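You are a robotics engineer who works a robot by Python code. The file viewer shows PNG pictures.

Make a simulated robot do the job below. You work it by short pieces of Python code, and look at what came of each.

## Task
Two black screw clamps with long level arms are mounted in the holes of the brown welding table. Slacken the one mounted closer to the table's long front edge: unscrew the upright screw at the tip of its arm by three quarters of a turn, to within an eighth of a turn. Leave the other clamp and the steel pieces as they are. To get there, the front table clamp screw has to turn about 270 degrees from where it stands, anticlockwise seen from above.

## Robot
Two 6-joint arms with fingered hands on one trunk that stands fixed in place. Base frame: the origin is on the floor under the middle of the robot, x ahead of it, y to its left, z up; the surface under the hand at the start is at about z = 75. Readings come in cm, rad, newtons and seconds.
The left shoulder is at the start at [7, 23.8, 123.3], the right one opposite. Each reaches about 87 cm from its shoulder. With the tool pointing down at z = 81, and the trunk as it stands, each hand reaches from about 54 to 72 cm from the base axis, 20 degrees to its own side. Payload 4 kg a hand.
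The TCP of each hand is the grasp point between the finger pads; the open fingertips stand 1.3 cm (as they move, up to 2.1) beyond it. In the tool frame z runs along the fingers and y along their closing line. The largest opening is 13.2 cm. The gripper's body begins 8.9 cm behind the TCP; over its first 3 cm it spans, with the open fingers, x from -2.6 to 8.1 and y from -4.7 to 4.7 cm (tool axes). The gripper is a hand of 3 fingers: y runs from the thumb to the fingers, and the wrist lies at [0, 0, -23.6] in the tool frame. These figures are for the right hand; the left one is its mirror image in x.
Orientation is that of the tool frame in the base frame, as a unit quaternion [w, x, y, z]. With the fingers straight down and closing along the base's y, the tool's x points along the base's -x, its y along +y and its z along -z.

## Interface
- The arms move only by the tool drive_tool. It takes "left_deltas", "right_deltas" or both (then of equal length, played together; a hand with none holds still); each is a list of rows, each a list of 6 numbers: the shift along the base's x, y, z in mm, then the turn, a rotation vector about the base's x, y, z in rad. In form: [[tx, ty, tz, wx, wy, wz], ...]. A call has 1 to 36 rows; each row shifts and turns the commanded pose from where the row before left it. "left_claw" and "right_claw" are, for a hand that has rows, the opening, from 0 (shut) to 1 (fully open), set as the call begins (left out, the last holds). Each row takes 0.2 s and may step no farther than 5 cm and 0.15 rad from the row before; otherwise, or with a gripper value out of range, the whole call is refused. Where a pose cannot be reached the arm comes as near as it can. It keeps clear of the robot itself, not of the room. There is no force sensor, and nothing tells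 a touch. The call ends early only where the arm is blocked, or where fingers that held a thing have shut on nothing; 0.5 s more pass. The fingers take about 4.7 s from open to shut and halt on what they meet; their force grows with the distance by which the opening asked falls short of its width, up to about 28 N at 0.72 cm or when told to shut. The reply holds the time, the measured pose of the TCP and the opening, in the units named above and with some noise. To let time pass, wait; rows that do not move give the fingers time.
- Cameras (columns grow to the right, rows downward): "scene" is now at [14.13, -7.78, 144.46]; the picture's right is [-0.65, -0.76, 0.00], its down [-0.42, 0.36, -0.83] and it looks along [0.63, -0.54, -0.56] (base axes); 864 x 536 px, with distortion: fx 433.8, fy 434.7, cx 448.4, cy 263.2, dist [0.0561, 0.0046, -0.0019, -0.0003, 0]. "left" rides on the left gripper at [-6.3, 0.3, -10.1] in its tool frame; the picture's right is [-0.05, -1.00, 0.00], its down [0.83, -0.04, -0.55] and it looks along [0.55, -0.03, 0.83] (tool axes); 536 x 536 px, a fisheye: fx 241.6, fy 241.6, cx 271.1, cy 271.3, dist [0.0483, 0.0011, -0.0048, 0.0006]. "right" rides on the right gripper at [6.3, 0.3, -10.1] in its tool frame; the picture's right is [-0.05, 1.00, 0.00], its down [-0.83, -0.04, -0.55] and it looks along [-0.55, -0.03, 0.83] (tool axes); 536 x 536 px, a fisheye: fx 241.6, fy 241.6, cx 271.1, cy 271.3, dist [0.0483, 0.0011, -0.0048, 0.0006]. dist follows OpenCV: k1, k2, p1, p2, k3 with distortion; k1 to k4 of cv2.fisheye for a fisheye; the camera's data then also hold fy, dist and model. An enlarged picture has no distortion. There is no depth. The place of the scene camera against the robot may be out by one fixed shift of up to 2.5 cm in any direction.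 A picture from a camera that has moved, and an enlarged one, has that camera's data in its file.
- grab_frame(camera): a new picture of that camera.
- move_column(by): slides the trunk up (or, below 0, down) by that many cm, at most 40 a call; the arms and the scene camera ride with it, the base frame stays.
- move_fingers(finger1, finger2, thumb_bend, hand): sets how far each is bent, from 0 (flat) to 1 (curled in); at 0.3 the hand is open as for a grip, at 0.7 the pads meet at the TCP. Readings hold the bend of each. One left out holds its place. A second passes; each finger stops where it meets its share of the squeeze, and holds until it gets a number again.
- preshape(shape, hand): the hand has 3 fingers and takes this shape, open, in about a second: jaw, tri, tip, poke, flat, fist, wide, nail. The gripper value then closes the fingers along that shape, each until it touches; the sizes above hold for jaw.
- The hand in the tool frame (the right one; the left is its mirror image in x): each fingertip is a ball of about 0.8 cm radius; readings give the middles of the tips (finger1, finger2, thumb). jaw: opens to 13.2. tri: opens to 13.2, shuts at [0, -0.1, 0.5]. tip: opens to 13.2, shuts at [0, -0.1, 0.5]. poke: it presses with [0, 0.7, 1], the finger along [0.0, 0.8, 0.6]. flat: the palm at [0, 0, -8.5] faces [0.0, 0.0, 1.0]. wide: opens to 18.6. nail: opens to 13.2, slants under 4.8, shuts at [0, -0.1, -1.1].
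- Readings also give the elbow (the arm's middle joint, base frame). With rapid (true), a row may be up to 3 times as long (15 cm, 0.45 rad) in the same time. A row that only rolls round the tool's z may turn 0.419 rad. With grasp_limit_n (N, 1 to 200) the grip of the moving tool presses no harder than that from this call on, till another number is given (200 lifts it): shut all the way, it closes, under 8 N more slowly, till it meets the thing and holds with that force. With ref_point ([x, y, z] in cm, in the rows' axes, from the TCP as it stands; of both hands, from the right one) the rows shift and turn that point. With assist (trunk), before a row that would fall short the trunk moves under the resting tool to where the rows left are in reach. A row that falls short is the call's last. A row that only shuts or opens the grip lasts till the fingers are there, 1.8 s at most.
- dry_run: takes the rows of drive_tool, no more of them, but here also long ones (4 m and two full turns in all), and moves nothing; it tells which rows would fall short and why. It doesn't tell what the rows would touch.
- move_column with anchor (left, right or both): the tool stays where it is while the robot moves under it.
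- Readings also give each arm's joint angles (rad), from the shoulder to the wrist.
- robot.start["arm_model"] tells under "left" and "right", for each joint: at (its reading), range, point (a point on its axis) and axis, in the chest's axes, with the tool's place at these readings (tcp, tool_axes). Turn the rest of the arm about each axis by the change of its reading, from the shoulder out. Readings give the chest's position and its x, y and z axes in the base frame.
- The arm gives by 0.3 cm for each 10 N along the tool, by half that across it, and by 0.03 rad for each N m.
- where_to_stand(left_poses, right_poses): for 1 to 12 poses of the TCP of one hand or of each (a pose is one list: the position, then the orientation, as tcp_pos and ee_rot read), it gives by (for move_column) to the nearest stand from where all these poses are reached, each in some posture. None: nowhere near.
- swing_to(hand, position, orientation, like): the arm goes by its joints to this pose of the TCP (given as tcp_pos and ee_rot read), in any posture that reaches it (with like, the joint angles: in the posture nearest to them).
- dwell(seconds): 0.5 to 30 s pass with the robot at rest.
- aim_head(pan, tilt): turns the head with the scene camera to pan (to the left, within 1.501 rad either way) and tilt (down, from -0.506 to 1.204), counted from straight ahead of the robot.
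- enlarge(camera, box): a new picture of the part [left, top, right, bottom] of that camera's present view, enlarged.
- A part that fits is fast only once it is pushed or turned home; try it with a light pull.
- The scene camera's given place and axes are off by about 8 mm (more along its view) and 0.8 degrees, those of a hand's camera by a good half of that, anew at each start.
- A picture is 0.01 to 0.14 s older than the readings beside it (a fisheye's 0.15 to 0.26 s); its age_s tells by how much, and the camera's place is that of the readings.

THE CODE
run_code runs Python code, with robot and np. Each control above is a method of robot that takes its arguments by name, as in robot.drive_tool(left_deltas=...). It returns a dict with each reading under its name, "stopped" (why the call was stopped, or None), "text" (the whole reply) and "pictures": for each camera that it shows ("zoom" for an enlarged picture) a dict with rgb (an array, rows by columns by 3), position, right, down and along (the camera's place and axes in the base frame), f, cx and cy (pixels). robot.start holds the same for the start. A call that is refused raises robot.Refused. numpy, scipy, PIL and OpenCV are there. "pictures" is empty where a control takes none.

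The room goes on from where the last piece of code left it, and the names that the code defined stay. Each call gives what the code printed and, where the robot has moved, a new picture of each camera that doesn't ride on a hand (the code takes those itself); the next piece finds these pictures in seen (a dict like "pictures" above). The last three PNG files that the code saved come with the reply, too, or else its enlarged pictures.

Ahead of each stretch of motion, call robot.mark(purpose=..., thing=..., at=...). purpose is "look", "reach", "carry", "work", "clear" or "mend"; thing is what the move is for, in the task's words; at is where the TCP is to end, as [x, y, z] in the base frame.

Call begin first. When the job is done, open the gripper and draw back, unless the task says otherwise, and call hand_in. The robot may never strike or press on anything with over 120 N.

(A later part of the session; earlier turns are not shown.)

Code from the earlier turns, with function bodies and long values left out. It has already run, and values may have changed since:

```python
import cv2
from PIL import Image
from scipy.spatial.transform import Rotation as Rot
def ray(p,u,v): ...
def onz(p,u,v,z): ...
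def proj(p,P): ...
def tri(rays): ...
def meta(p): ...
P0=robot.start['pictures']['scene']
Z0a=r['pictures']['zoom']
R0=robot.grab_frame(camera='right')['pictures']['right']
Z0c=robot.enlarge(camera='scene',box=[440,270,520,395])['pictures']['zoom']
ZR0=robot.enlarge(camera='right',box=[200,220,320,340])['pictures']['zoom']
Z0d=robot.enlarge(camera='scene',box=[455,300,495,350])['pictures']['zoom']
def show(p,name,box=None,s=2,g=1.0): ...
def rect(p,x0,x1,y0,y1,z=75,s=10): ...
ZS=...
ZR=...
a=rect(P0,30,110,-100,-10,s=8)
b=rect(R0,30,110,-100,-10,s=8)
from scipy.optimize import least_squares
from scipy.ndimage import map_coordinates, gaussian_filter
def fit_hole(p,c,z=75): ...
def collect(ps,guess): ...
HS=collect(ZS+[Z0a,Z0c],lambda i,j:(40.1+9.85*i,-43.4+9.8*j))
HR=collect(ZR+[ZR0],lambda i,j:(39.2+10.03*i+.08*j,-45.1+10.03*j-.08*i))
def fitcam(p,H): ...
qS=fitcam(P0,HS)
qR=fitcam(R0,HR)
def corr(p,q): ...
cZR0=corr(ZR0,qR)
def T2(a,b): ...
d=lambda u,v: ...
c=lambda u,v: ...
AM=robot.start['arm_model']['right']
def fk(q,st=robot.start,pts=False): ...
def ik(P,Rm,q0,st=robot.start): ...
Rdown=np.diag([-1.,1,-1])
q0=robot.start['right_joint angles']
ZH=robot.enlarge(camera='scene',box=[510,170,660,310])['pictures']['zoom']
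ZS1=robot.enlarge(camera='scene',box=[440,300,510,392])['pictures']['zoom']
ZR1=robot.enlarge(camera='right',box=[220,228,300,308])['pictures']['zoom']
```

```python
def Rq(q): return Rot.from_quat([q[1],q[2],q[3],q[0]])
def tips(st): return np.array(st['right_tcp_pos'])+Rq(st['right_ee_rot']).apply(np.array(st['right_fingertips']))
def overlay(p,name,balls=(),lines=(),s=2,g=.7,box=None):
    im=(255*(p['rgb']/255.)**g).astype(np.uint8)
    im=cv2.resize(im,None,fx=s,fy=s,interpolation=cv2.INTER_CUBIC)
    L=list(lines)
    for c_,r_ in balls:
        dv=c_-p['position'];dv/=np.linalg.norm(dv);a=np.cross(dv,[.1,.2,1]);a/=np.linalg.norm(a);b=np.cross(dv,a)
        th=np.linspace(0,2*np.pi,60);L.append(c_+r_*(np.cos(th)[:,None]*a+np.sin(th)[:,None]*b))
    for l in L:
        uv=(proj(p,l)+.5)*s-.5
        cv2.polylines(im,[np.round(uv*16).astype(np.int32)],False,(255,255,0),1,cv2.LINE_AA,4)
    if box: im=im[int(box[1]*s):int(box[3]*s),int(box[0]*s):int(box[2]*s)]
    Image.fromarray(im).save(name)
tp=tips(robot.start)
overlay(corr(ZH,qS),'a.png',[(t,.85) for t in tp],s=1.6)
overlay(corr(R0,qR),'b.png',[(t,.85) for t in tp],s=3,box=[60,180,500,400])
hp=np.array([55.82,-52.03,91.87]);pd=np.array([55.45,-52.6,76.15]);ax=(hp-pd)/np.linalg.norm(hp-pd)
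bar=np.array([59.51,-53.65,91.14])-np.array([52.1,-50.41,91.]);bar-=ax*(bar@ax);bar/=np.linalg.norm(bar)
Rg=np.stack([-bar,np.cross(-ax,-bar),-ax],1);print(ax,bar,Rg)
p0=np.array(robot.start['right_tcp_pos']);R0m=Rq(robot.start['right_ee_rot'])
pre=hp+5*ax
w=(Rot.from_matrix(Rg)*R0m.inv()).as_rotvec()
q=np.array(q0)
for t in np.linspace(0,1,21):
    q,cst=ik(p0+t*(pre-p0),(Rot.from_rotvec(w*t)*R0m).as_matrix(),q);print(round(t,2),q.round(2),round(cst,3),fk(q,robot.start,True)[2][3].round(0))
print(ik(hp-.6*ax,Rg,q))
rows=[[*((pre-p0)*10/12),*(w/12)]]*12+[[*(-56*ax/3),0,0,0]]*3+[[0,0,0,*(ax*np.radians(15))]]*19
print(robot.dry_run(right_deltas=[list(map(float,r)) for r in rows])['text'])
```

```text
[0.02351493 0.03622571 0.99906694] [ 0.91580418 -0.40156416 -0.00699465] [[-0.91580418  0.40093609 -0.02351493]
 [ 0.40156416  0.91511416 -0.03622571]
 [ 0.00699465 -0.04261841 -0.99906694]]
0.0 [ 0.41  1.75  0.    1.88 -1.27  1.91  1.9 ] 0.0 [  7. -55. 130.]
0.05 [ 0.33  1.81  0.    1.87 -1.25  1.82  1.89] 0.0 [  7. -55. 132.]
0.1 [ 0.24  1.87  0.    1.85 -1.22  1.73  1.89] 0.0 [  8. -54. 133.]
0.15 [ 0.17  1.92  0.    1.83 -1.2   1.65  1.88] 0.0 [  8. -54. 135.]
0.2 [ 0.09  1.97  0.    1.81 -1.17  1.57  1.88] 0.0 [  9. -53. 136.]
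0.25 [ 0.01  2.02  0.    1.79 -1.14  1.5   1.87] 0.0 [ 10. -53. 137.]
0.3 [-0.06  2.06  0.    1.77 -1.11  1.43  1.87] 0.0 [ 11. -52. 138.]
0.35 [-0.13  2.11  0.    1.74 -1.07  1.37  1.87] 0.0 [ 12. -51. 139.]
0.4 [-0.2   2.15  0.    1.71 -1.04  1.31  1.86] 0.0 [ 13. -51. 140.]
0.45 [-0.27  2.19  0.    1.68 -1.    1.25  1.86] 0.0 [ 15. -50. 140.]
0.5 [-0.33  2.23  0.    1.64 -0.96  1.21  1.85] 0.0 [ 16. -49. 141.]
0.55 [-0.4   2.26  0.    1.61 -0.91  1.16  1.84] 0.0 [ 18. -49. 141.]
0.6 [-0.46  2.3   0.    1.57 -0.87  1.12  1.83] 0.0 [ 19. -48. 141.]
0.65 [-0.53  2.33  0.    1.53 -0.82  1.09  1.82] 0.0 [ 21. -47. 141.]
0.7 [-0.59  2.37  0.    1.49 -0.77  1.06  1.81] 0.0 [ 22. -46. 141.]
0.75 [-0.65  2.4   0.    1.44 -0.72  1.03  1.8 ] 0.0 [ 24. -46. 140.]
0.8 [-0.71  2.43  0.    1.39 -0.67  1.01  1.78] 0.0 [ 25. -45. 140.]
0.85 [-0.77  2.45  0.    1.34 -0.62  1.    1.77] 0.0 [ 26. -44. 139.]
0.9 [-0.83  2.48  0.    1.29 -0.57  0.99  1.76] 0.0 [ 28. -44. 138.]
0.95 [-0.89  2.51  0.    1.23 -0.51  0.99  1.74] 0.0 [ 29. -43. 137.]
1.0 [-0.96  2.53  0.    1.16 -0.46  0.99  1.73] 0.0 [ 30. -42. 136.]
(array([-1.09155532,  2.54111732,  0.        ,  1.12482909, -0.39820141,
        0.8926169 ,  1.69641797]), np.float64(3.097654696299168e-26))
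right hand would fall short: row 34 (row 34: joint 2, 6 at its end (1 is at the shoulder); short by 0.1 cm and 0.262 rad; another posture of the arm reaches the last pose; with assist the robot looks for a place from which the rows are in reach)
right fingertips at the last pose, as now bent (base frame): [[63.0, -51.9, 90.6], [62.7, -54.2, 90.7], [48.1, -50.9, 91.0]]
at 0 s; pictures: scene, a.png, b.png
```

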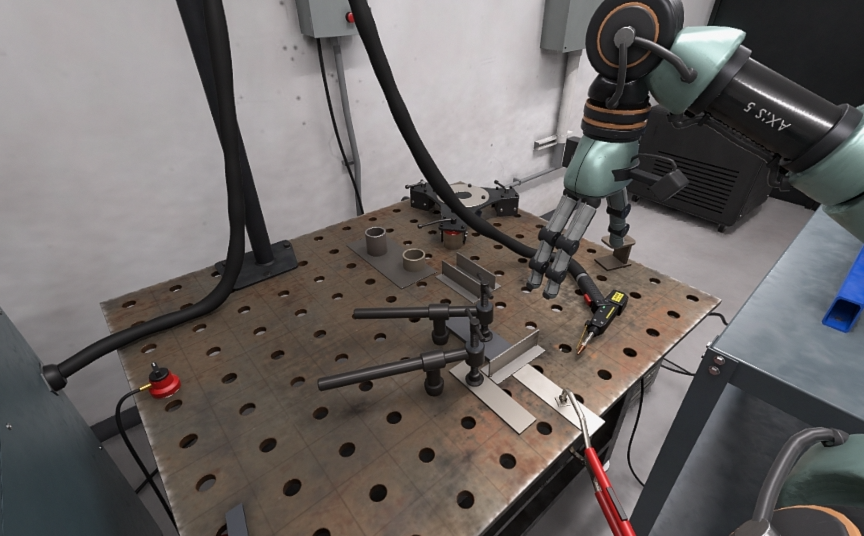

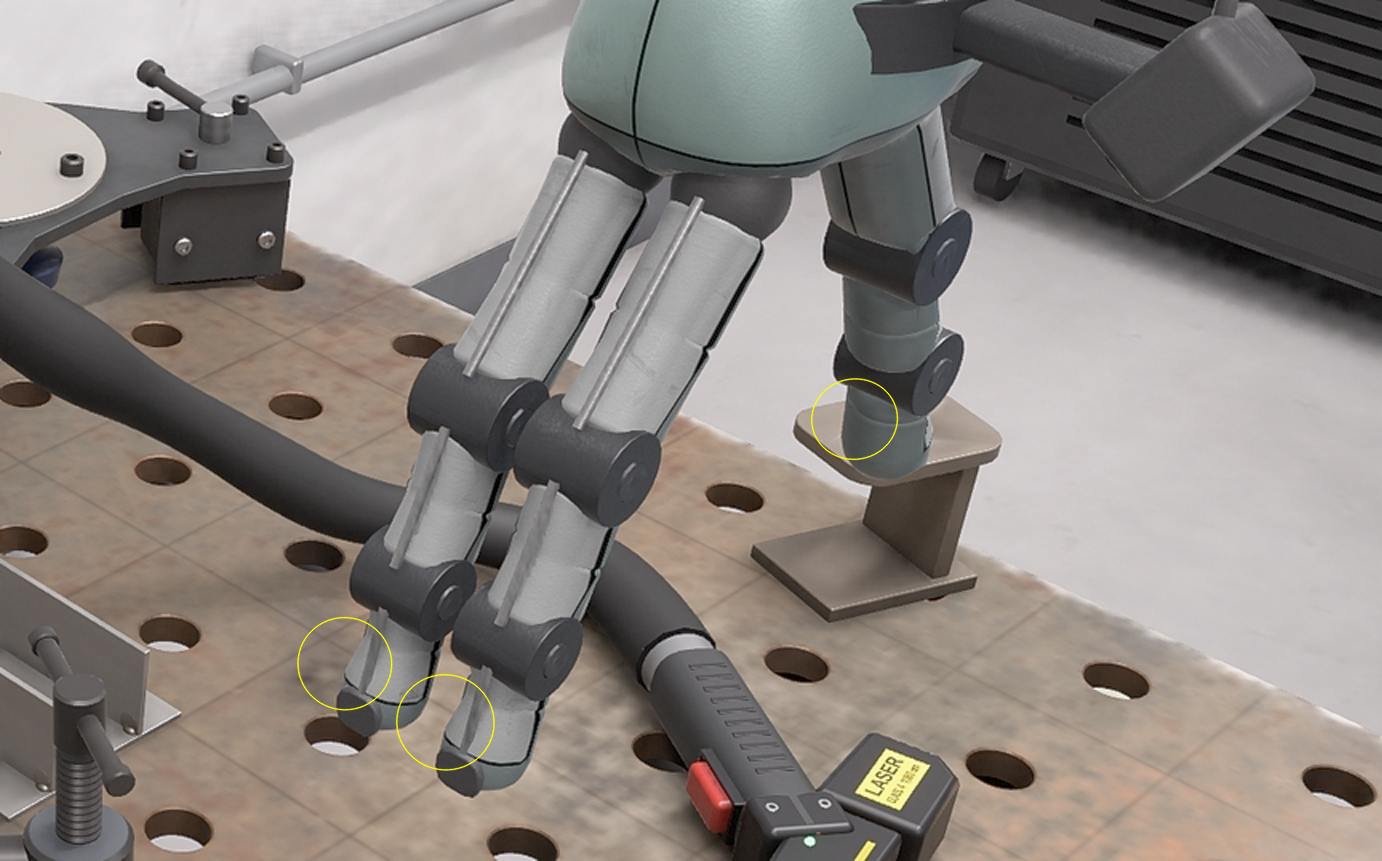

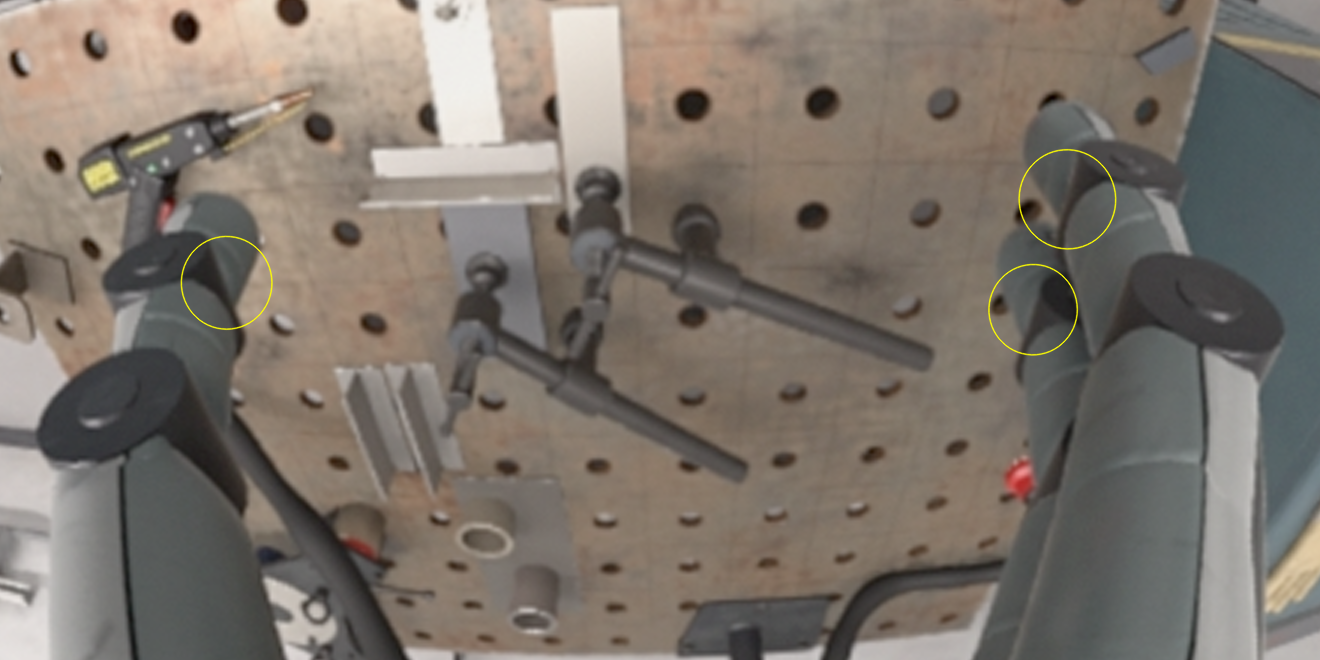

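```python
cH=corr(ZH,qS);cR=corr(R0,qR)
offs=[]
for t,a,b in zip(tp,[(487,750),(385,688),(885,437)],[(1071,145),(1041,264),(214,237)]):
    X,e=tri([ray(cH,a[0]/1.6,a[1]/1.6),ray(cR,b[0]/3+60-.33,b[1]/3+180-.33)]);print((t-X).round(2),np.round(e,2));offs.append(t-X)
off=np.mean(offs,0);print(off)
hb=hp+off
for dz in (0,-4,-8,-12,-16):
    st=dict(robot.start); st['chest position']=np.array(st['chest position'])+[.4,0,dz]
    qq,cst=ik(hb-.6*ax,Rg,q,st);print(dz,qq.round(3),round(cst,4))
pre=hb+5*ax
rows=[[*((pre-p0)*10/12),*(w/12)]]*12+[[*(-56*ax/3),0,0,0]]*3+[[0,0,0,*(ax*np.radians(20))]]*13+[[0,0,0,*(ax*np.radians(2))]]*7
print(robot.dry_run(right_deltas=[list(map(float,r)) for r in rows])['text'])
```

```text
[0.93 0.08 0.15] [0.01 0.01]
[0.95 0.06 0.07] [0.01 0.01]
[ 0.84 -0.03  0.1 ] [0.06 0.06]
[0.90696235 0.0359468  0.10513064]
0 [-1.107  2.553  0.     1.096 -0.377  0.906  1.686] 0.0
-4 [-1.008  2.541  0.     1.127 -0.428  0.971  1.712] 0.0
-8 [-0.92   2.537  0.     1.138 -0.46   1.045  1.727] 0.0
-12 [-0.846  2.54   0.     1.129 -0.477  1.125  1.731] 0.0
-16 [-0.785  2.551  0.     1.101 -0.481  1.211  1.726] 0.0
right hand would fall short: row 35 (row 35: joint 2, 6 at its end (1 is at the shoulder); short by 0.2 cm and 0.07 rad; another posture of the arm reaches the last pose; with assist the robot looks for a place from which the rows are in reach)
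right fingertips at the last pose, as now bent (base frame): [[63.9, -53.3, 90.8], [63.1, -55.6, 90.9], [49.4, -49.4, 91.1]]
at 0 s; pictures: scene
```

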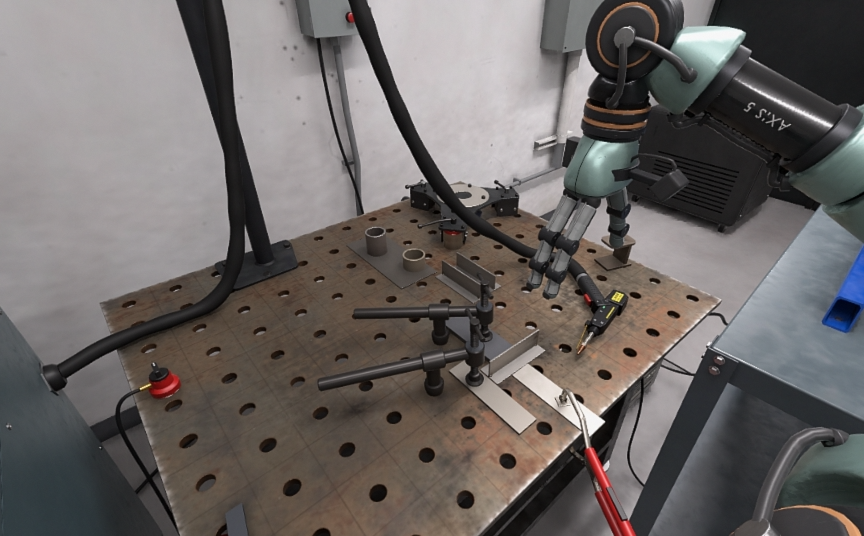

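```python
def Rtool(a,yaw=0):
    a=np.array(a,float);a/=np.linalg.norm(a)
    b=bar-a*(bar@a);b/=np.linalg.norm(b);b=Rot.from_rotvec(a*np.radians(yaw)).apply(b)
    return np.stack([-b,np.cross(a,b),-a],1)
st=dict(robot.start); st['chest position']=np.array(st['chest position'])+[.2,0,0]
for a in (ax,[0,0,1],[0,.036,1],[0,.02,1],[-.015,.036,1],[-.015,.02,1],[.02,0,1]):
    a=np.array(a)/np.linalg.norm(a)
    qq,cst=ik(hb-.6*ax,Rtool(a),q,st);print(a.round(3),np.degrees(np.arccos(min(1,a@ax))).round(1),qq.round(3))
```

```text
[0.024 0.036 0.999] 0.0 [-1.114  2.557  0.     1.084 -0.369  0.912  1.681]
[0. 0. 1.] 2.5 [-1.105  2.534  0.     1.089 -0.333  0.901  1.64 ]
[0.    0.036 0.999] 1.3 [-1.094  2.545  0.     1.118 -0.384  0.875  1.689]
[0.   0.02 1.  ] 1.6 [-1.099  2.54   0.     1.105 -0.361  0.886  1.667]
[-0.015  0.036  0.999] 2.2 [-1.081  2.536  0.     1.139 -0.395  0.852  1.694]
[-0.015  0.02   1.   ] 2.4 [-1.086  2.532  0.     1.127 -0.371  0.863  1.672]
[0.02 0.   1.  ] 2.1 [-1.123  2.545  0.     1.059 -0.32   0.933  1.635]
at 0 s; pictures: none, as the robot has not moved
```

```python
at=np.array([0,.036,1.]);at/=np.linalg.norm(at)
Rg=Rtool(at)
pre=hb+3.0*at
w=(Rot.from_matrix(Rg)*R0m.inv()).as_rotvec()
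N=14
u=np.linspace(0,1,N+1);s_=3*u**2-2*u**3
c1=pre+np.array([-3,.4,12])
path=((1-s_)**2)[:,None]*p0+(2*s_*(1-s_))[:,None]*c1+(s_**2)[:,None]*pre
rows=np.c_[np.diff(path,axis=0)*10,np.diff(s_)[:,None]*w].tolist()
robot.mark(purpose='reach',thing='front table clamp screw',at=(hb-.5*at).round(2).tolist())
m1=robot.drive_tool(right_deltas=rows,right_claw=0.33)
print(m1['text']);print(pre,(Rq(m1['right_ee_rot'])*Rot.from_matrix(Rg).inv()).as_rotvec())
R1=robot.grab_frame(camera='right')['pictures']['right']
show(R1,'a.png',s=2,g=.8)
ZS2=robot.enlarge(camera='scene',box=[425,260,525,360])['pictures']['zoom']
overlay(corr(ZS2,qS),'b.png',[(t-off,.85) for t in tips(m1)]+[(hp,.1)],s=1.6)
print(meta(ZS2))
```

```text
t: 3.9
left_tcp_pos: [31.35, 32.67, 117.17]
left_ee_rot: [-0.001, 0.0, 1.0, 0.001]
left_finger_gap: 13.18
left_shape: jaw
left_bend: [0.3, 0.3, 0.3]
left_fingertips: [[-1.2, 7.36, 0.51], [1.18, 7.43, 0.47], [-0.06, -7.5, 0.42]]
left_joint angles: [0.307, 2.395, 0.0, 2.311, -0.733, 1.319, -1.077]
left_elbow: [2.84, 45.3, 146.85]
right_tcp_pos: [56.42, -51.83, 94.98]
right_ee_rot: [0.004, 0.202, 0.979, -0.017]
right_finger_gap: 4.34
right_shape: jaw
right_bend: [0.57, 0.57, 0.57]
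right_fingertips: [[1.19, 3.02, 0.48], [-1.17, 3.06, 0.48], [-0.03, -3.11, 0.45]]
right_joint angles: [-0.99, 2.529, 0.0, 1.164, -0.443, 0.925, 1.716]
right_elbow: [30.58, -42.33, 135.35]
right joints allow a turn about the tool's z of: [1.222, -4.712]
trunk travel left (down, up): [-67.9, 26.1]
chest position: [0.27, 0.02, 123.34]
chest axes: [[1.0, 0.0, -0.0022], [0.0, 1.0, 0.0002], [0.0022, -0.0002, 1.0]]
head pan, tilt: [-0.71, 0.592]
[ 56.72696235 -51.88612311  94.97318853] [ 0.00105683 -0.00075843  0.00582492]
{'position': array([ 14.26,  -7.74, 144.45]), 'right': array([-0.6526, -0.7577,  0.0013]), 'down': array([-0.4248,  0.3645, -0.8287]), 'along': array([ 0.6275, -0.5413, -0.5597]), 'f': 2339.6, 'cx': 288.9, 'cy': 17.2, 'age_s': 0.021}
at 4 s; pictures: scene, a.png, b.png
```

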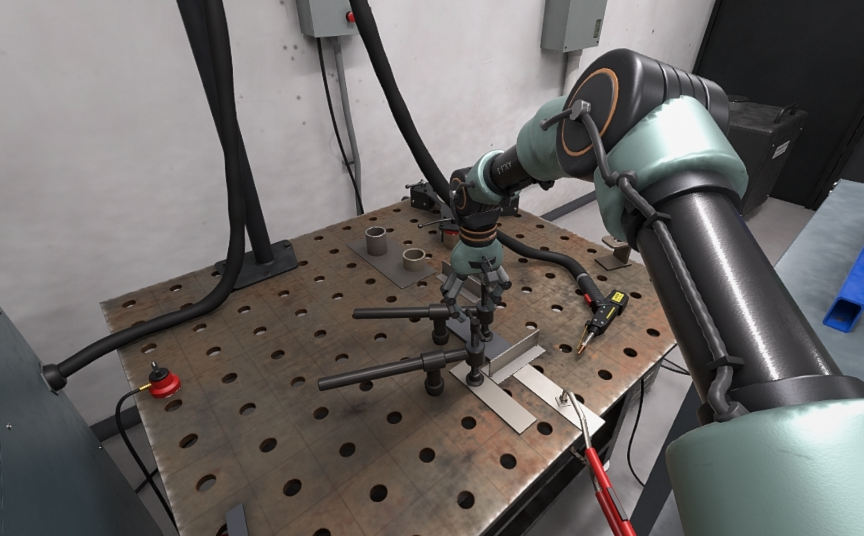

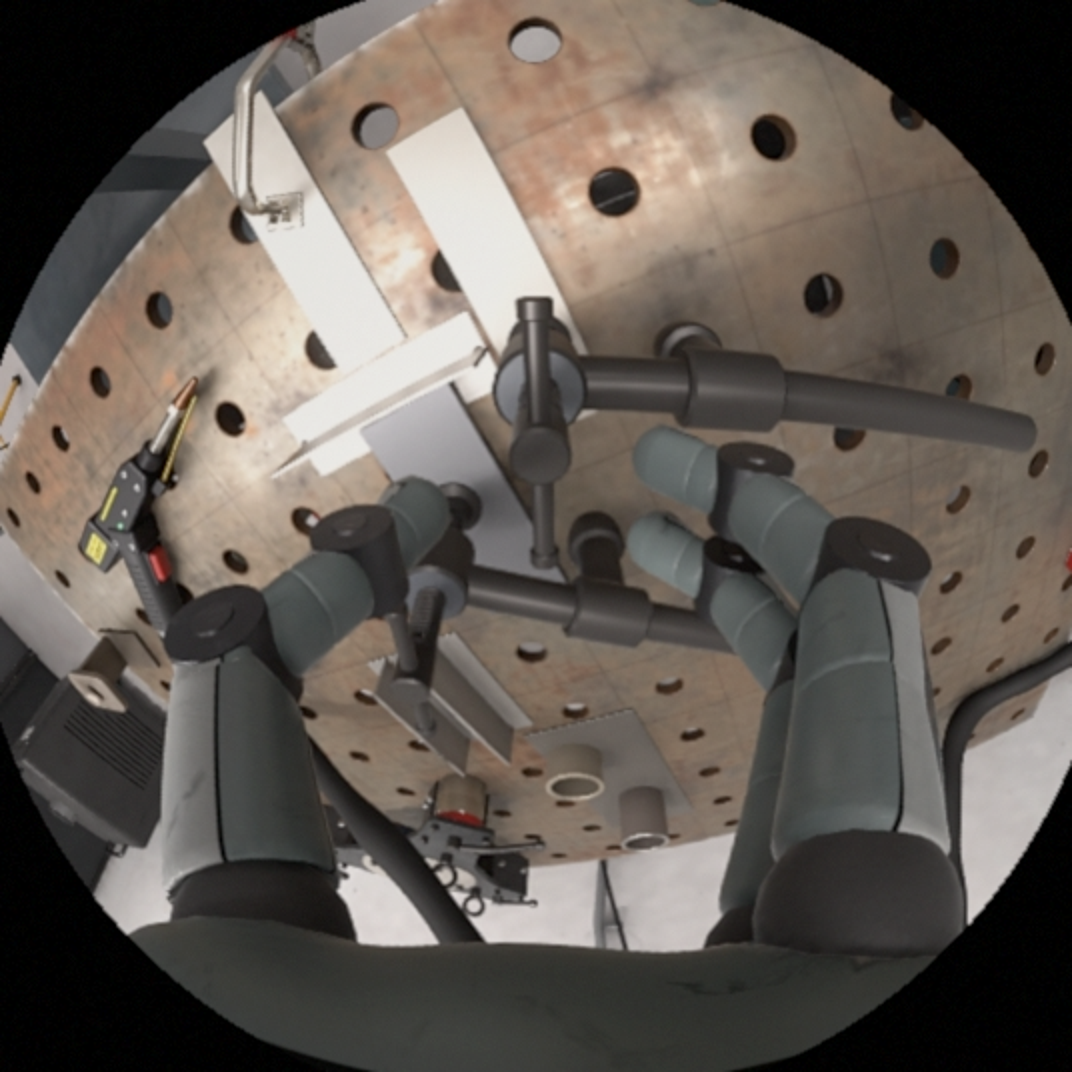

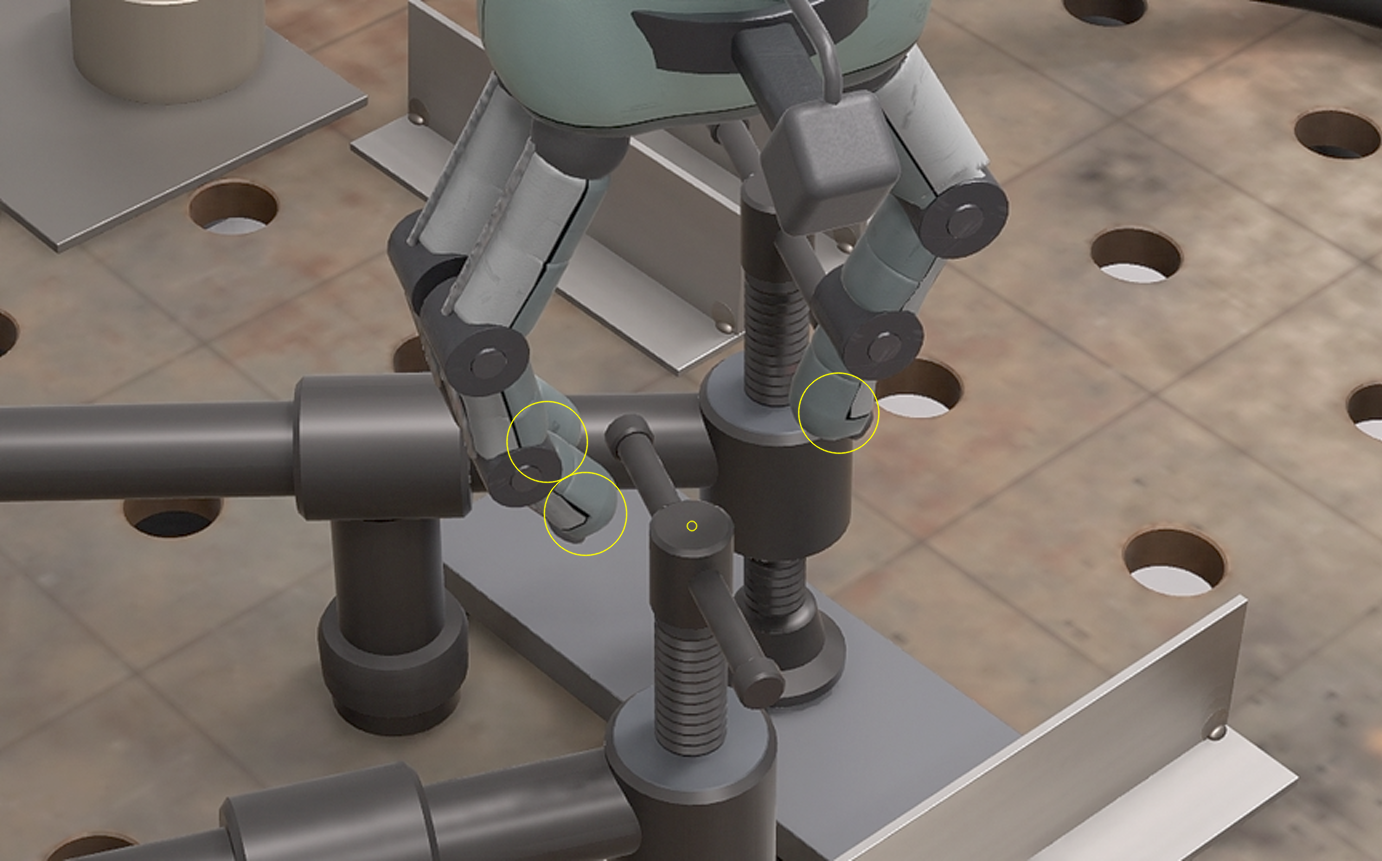

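```python
def handcorr(p):
    # carry the start's mount correction to this pose, in the grid frame
    C0=np.stack([R0[k] for k in('right','down','along')],1);C=np.stack([p[k] for k in('right','down','along')],1)
    M=C@C0.T
    return np.r_[M@(qR[:3]+off)-off,M@qR[3:]]
def refit(ps,q_init):
    cs=[corr(p,q_init) for p in ps]
    H=collect(cs,lambda i,j:(39.3+10*i,-45.1+10*j));print(len(H))
    dq=fitcam(cs[0],H)
    return np.r_[q_init[:3]+dq[:3],(Rot.from_rotvec(dq[3:])*Rot.from_rotvec(q_init[3:])).as_rotvec()]
ZRb=[robot.enlarge(camera='right',box=b)['pictures']['zoom'] for b in ([270,50,440,190],[160,10,340,130],[40,130,180,300],[230,290,380,410])]
qR1=refit(ZRb,handcorr(R1))
ZSb=[robot.enlarge(camera='scene',box=b)['pictures']['zoom'] for b in ([330,390,560,535],[470,280,700,423],[180,260,410,403],[150,390,380,533],[330,230,560,373])]
qS1=refit(ZSb,qS)
ZR2=robot.enlarge(camera='right',box=[150,120,410,380])['pictures']['zoom']
print(ZRb[0]['position'],ZR2['position'],ZSb[0]['position'])
overlay(corr(ZR2,qR1),'a.png',[(t-off,.8) for t in tips(m1)]+[(hp,.1)],s=2)
overlay(corr(ZS2,qS1),'b.png',[(t-off,.8) for t in tips(m1)]+[(hp,.1)],s=3,box=[230,90,660,460])
```

```text
10
[-0.    0.1  -0.03] [-0.05 -0.09 -0.07] 0.01377723678488829
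26
[ 0.01 -0.03 -0.  ] [ 0.02 -0.01  0.  ] 0.00953271169436225
[ 50.76 -48.94 104.79] [ 50.76 -48.94 104.79] [ 14.26  -7.74 144.45]
at 4 s; pictures: a.png, b.png
```

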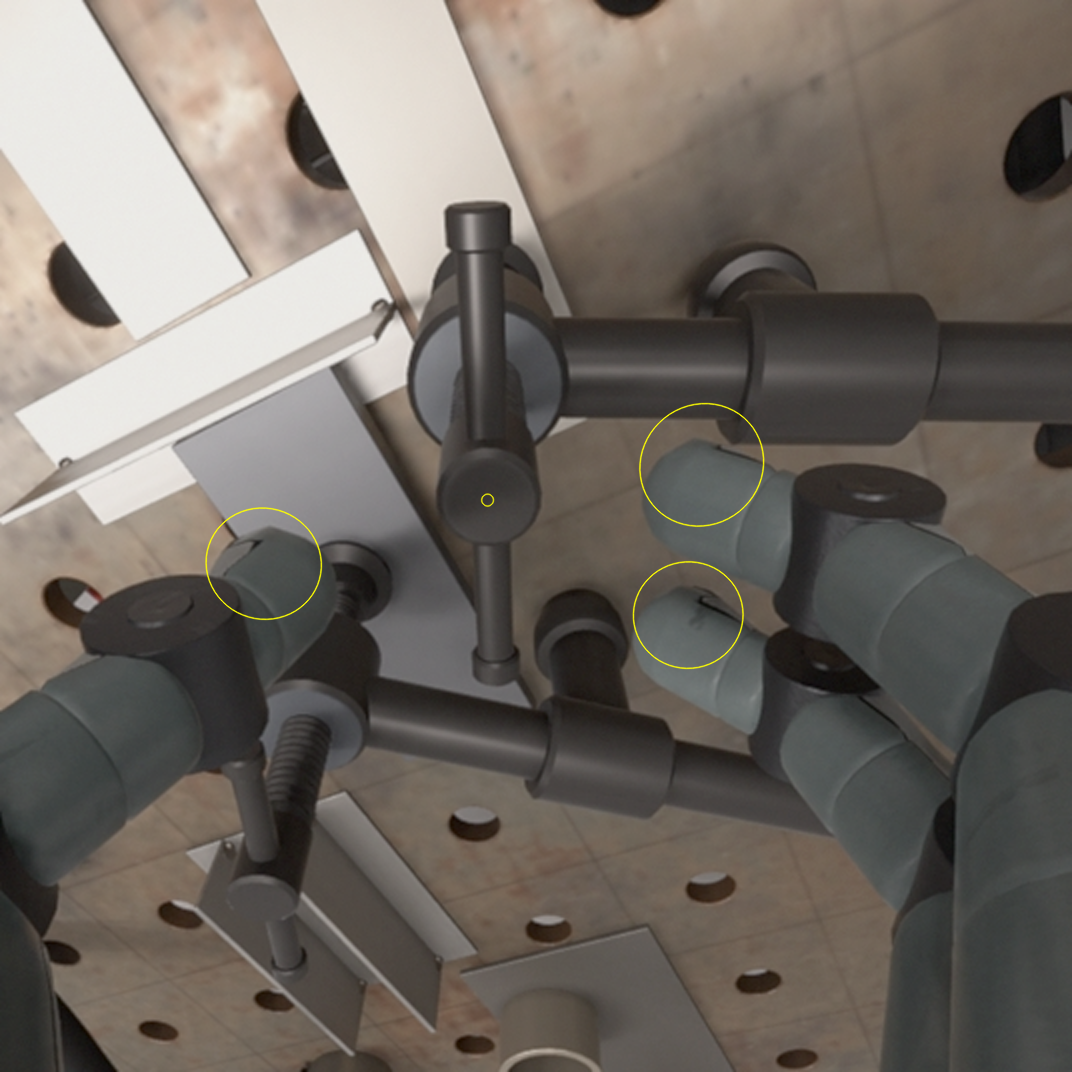

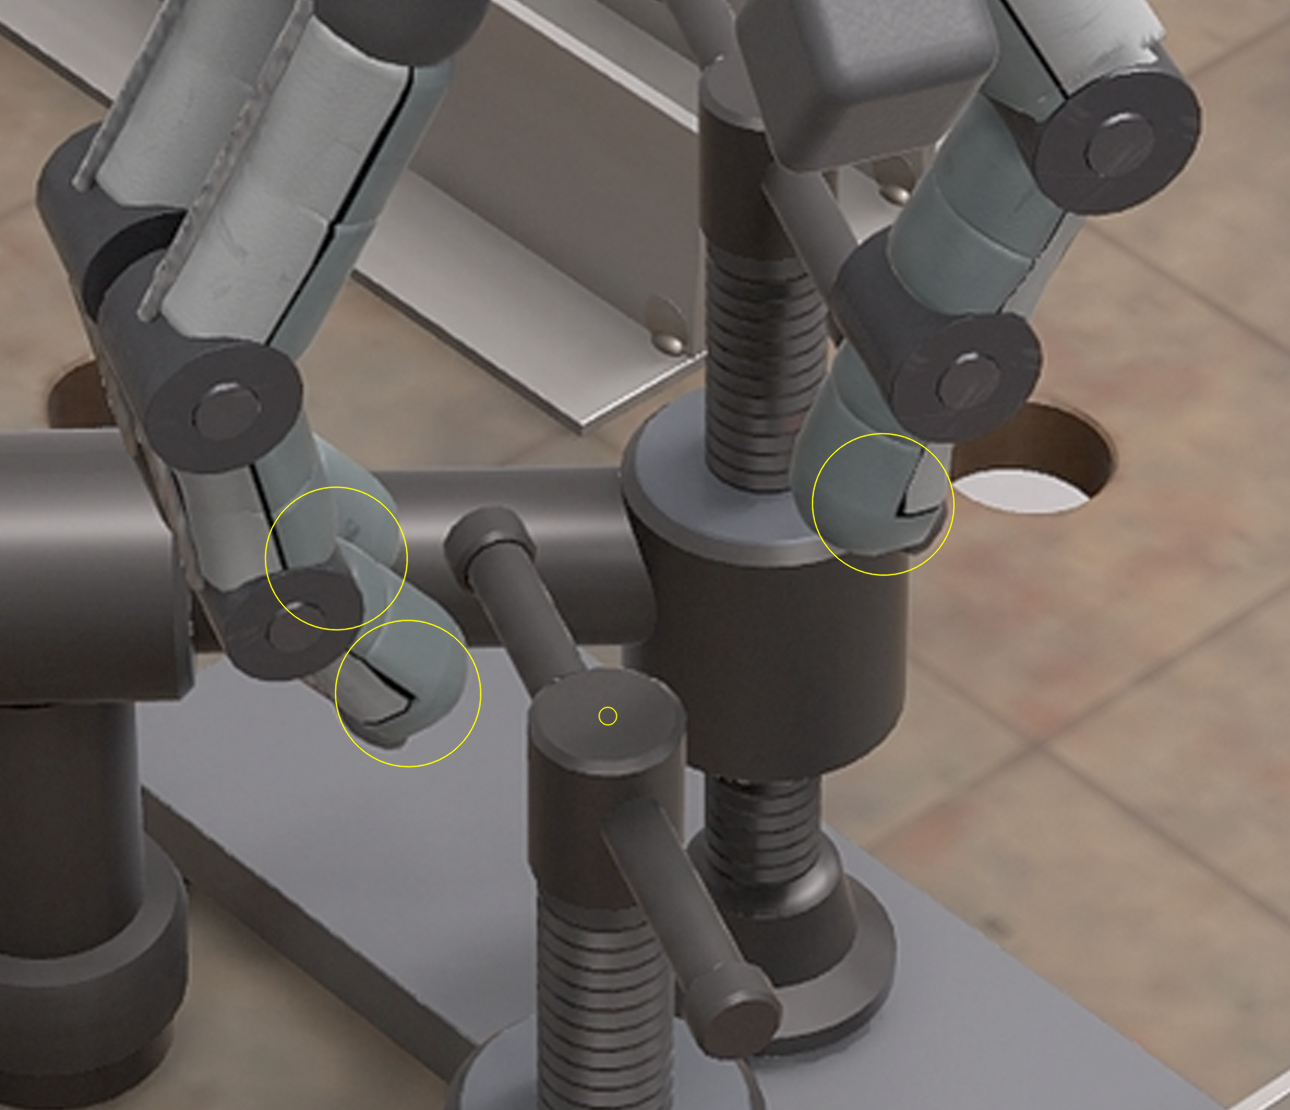

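```python
Cm=lambda p:np.stack([p[k] for k in('right','down','along')],1)
camT=R0m.inv().apply(R0['position']-p0);camR=R0m.inv().as_matrix()@Cm(R0)
def tcp_from(p):
    R=Rot.from_matrix(Cm(p)@camR.T);return p['position']-R.apply(camT),R
pn,Rn=tcp_from(ZR2);print(pn,pre,(Rn*Rot.from_matrix(Rg).inv()).as_rotvec())
A=corr(ZR2,qR1);B=corr(ZS2,qS1)
def T3(a,b):
    X,e=tri([ray(A,a[0]/2-.25,a[1]/2-.25),ray(B,b[0]/3+230-.33,b[1]/3+90-.33)]);return Rn.inv().apply(X+off-pn).round(2),np.round(e,2)
print('f1',T3((702,497),(395,660)))
print('f2',T3((686,637),(328,527)))
print('th',T3((273,588),(866,478)))
print('f1 dip',T3((868,489),(297,626)))
print('th dip',T3((159,607),(969,380)))
print('head',T3((488,500),(607,716)))
```

```text
[ 56.78971754 -51.93806628  95.07472826] [ 56.72696235 -51.88612311  94.97318853] [0.00020497 0.00169727 0.00387653]
f1 (array([1.2 , 3.  , 0.39]), array([0., 0.]))
f2 (array([-1.08,  3.01,  0.37]), array([0.02, 0.02]))
th (array([ 0.02, -3.06,  0.4 ]), array([0., 0.]))
f1 dip (array([ 1.98,  4.41, -1.21]), array([0.03, 0.03]))
th dip (array([ 0.9 , -3.84, -1.53]), array([0.03, 0.03]))
head (array([0.07, 0.04, 3.1 ]), array([0., 0.]))
at 4 s; pictures: none, as the robot has not moved
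```

```python
robot.mark(purpose='reach',thing='front table clamp screw',at=(pre-3.6*at).round(2).tolist())
m2=robot.drive_tool(right_deltas=[[*(-36*f*at),0,0,0] for f in (.25,.35,.27,.13)])
m3=robot.drive_tool(right_deltas=[[0]*6],right_claw=0.0)
def pr(m): print(m['stopped'],*[l for l in m['text'].split('\n') if not l.startswith(('left','chest','head','trunk'))],sep='\n')
pr(m2);pr(m3)
ZR3=robot.enlarge(camera='right',box=[150,120,410,380])['pictures']['zoom']
ZS3=robot.enlarge(camera='scene',box=[435,285,515,365])['pictures']['zoom']
print(tcp_from(ZR3)[0])
show(ZR3,'a.png',s=2,g=.7);show(ZS3,'b.png',s=1.6,g=.7)
```

```text
None
t: 5.0
right_tcp_pos: [56.55, -52.0, 91.39]
right_ee_rot: [0.004, 0.202, 0.979, -0.017]
right_finger_gap: 4.34
right_shape: jaw
right_bend: [0.57, 0.57, 0.57]
right_fingertips: [[1.19, 3.02, 0.48], [-1.17, 3.06, 0.48], [-0.03, -3.11, 0.45]]
right_joint angles: [-1.086, 2.538, 0.0, 1.129, -0.393, 0.867, 1.686]
right_elbow: [31.68, -42.03, 132.69]
right joints allow a turn about the tool's z of: [1.222, -4.712]
None
t: 7.1
right_tcp_pos: [56.38, -52.17, 91.21]
right_ee_rot: [0.004, 0.202, 0.979, -0.017]
right_finger_gap: 0.68
right_shape: jaw
right_bend: [0.69, 0.69, 0.68]
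right_fingertips: [[1.21, 1.07, 0.53], [-1.29, 0.99, 0.43], [0.0, -1.2, 0.41]]
right_joint angles: [-1.086, 2.536, 0.0, 1.129, -0.394, 0.867, 1.686]
right_elbow: [31.68, -42.03, 132.69]
right joints allow a turn about the tool's z of: [1.222, -4.712]
[ 56.77231606 -52.03445943  91.49831701]
at 7 s; pictures: scene, a.png, b.png
```

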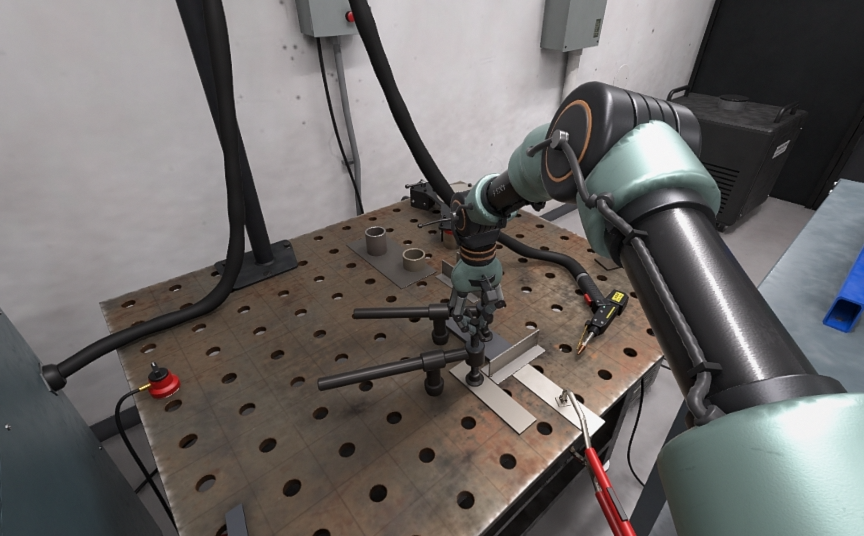

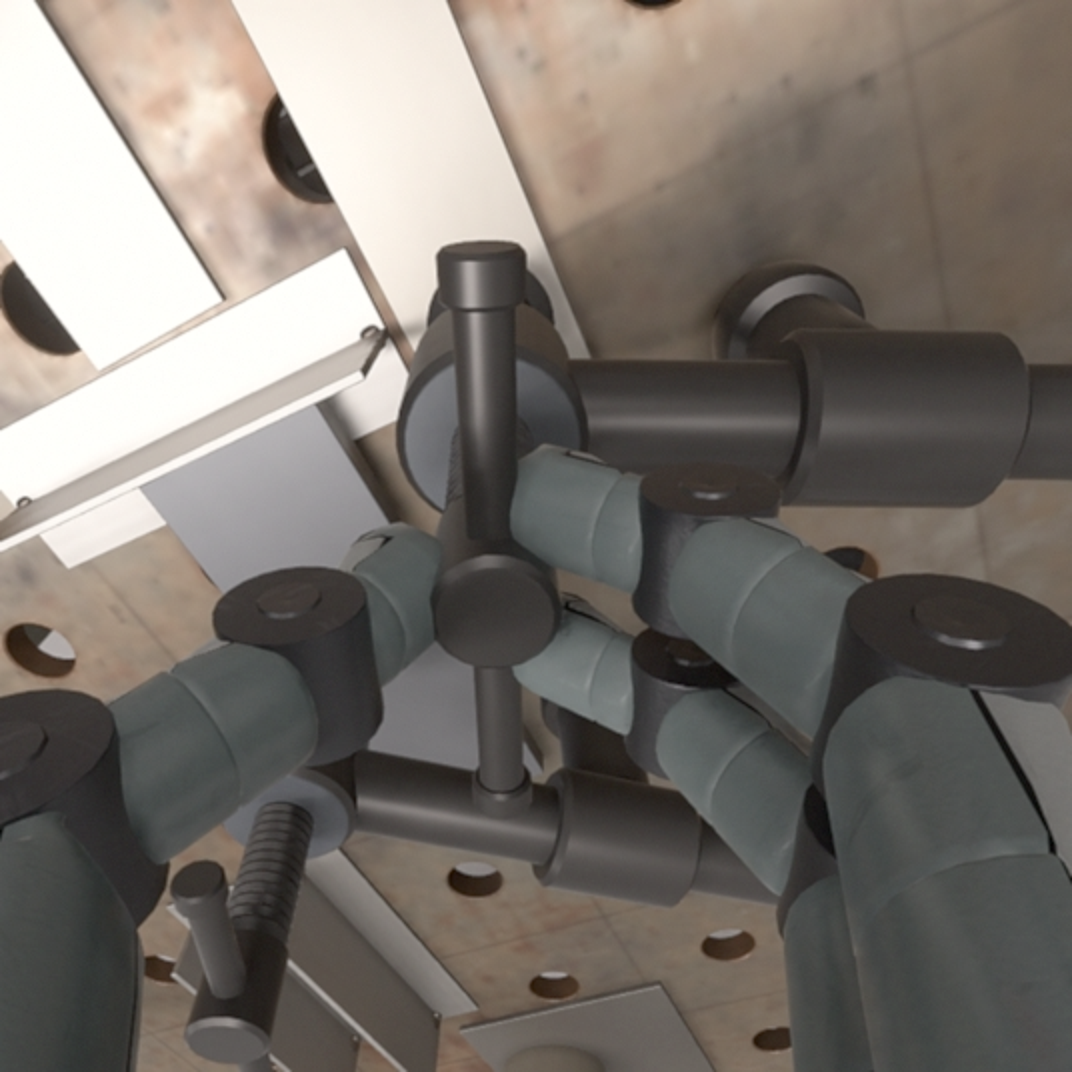

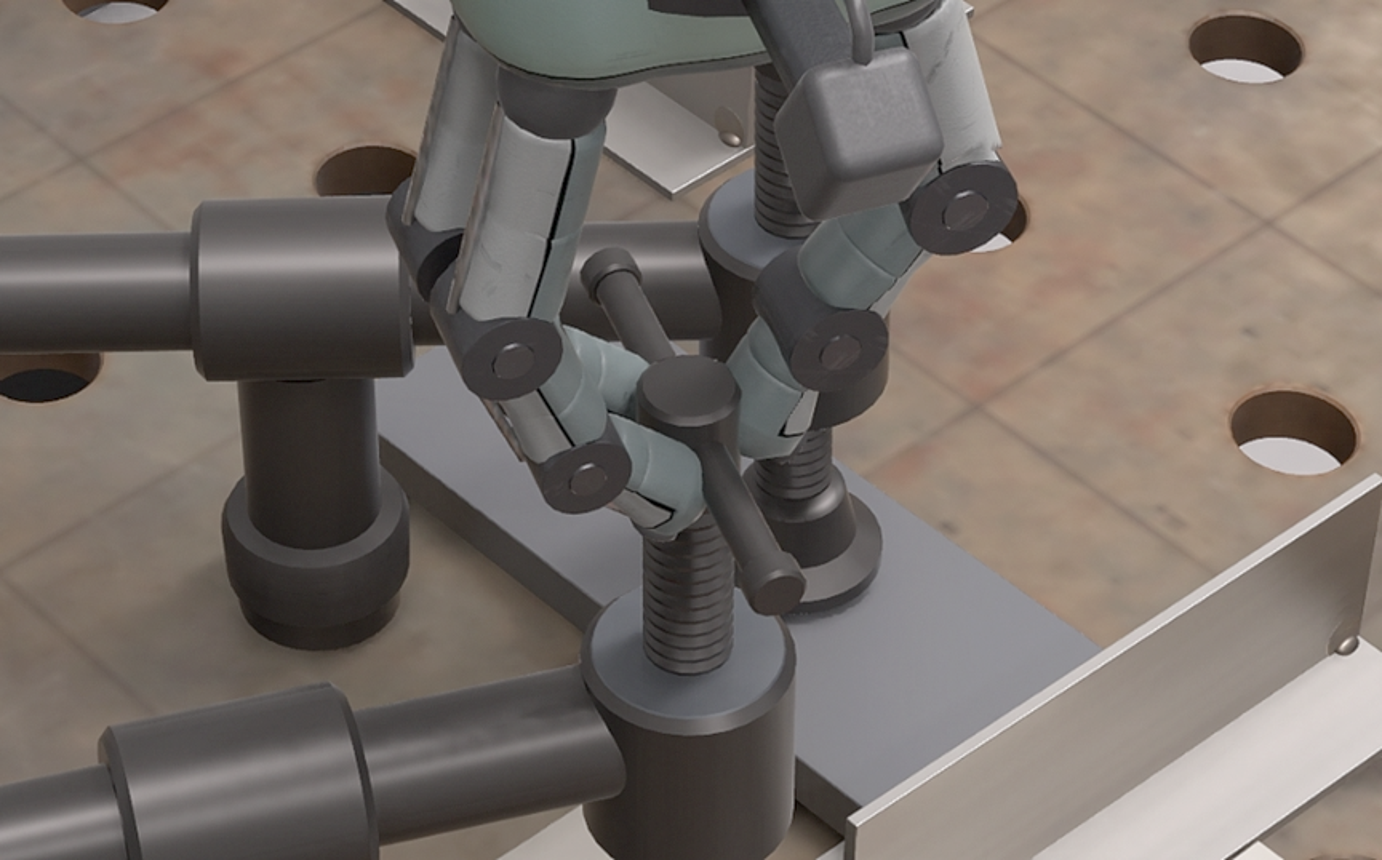

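```python
G=pre-3.6*at
robot.mark(purpose='work',thing='front table clamp screw',at=G.round(2).tolist())
st1=[.07,.12,.145,.145,.145,.145]
m4=robot.drive_tool(right_deltas=[[0,0,0,*(a*at)] for a in st1])
pr(m4)
ZR4=robot.enlarge(camera='right',box=[150,120,410,380])['pictures']['zoom']
ZS4=robot.enlarge(camera='scene',box=[435,285,515,365])['pictures']['zoom']
print(tcp_from(ZR4)[0])
show(ZR4,'a.png',s=2,g=.7);show(ZS4,'b.png',s=1.6,g=.7)
```

```text
None
t: 8.7
right_tcp_pos: [56.39, -52.19, 91.19]
right_ee_rot: [-0.002, -0.175, 0.984, -0.017]
right_finger_gap: 0.69
right_shape: jaw
right_bend: [0.68, 0.7, 0.67]
right_fingertips: [[1.15, 1.18, 0.55], [-1.16, 0.9, 0.42], [0.0, -1.2, 0.41]]
right_joint angles: [-1.086, 2.538, 0.0, 1.127, -0.393, 0.869, 0.925]
right_elbow: [31.68, -42.03, 132.69]
right joints allow a turn about the tool's z of: [2.094, -3.84]
[ 56.51813736 -51.97572054  91.53675625]
at 9 s; pictures: scene, a.png, b.png
```

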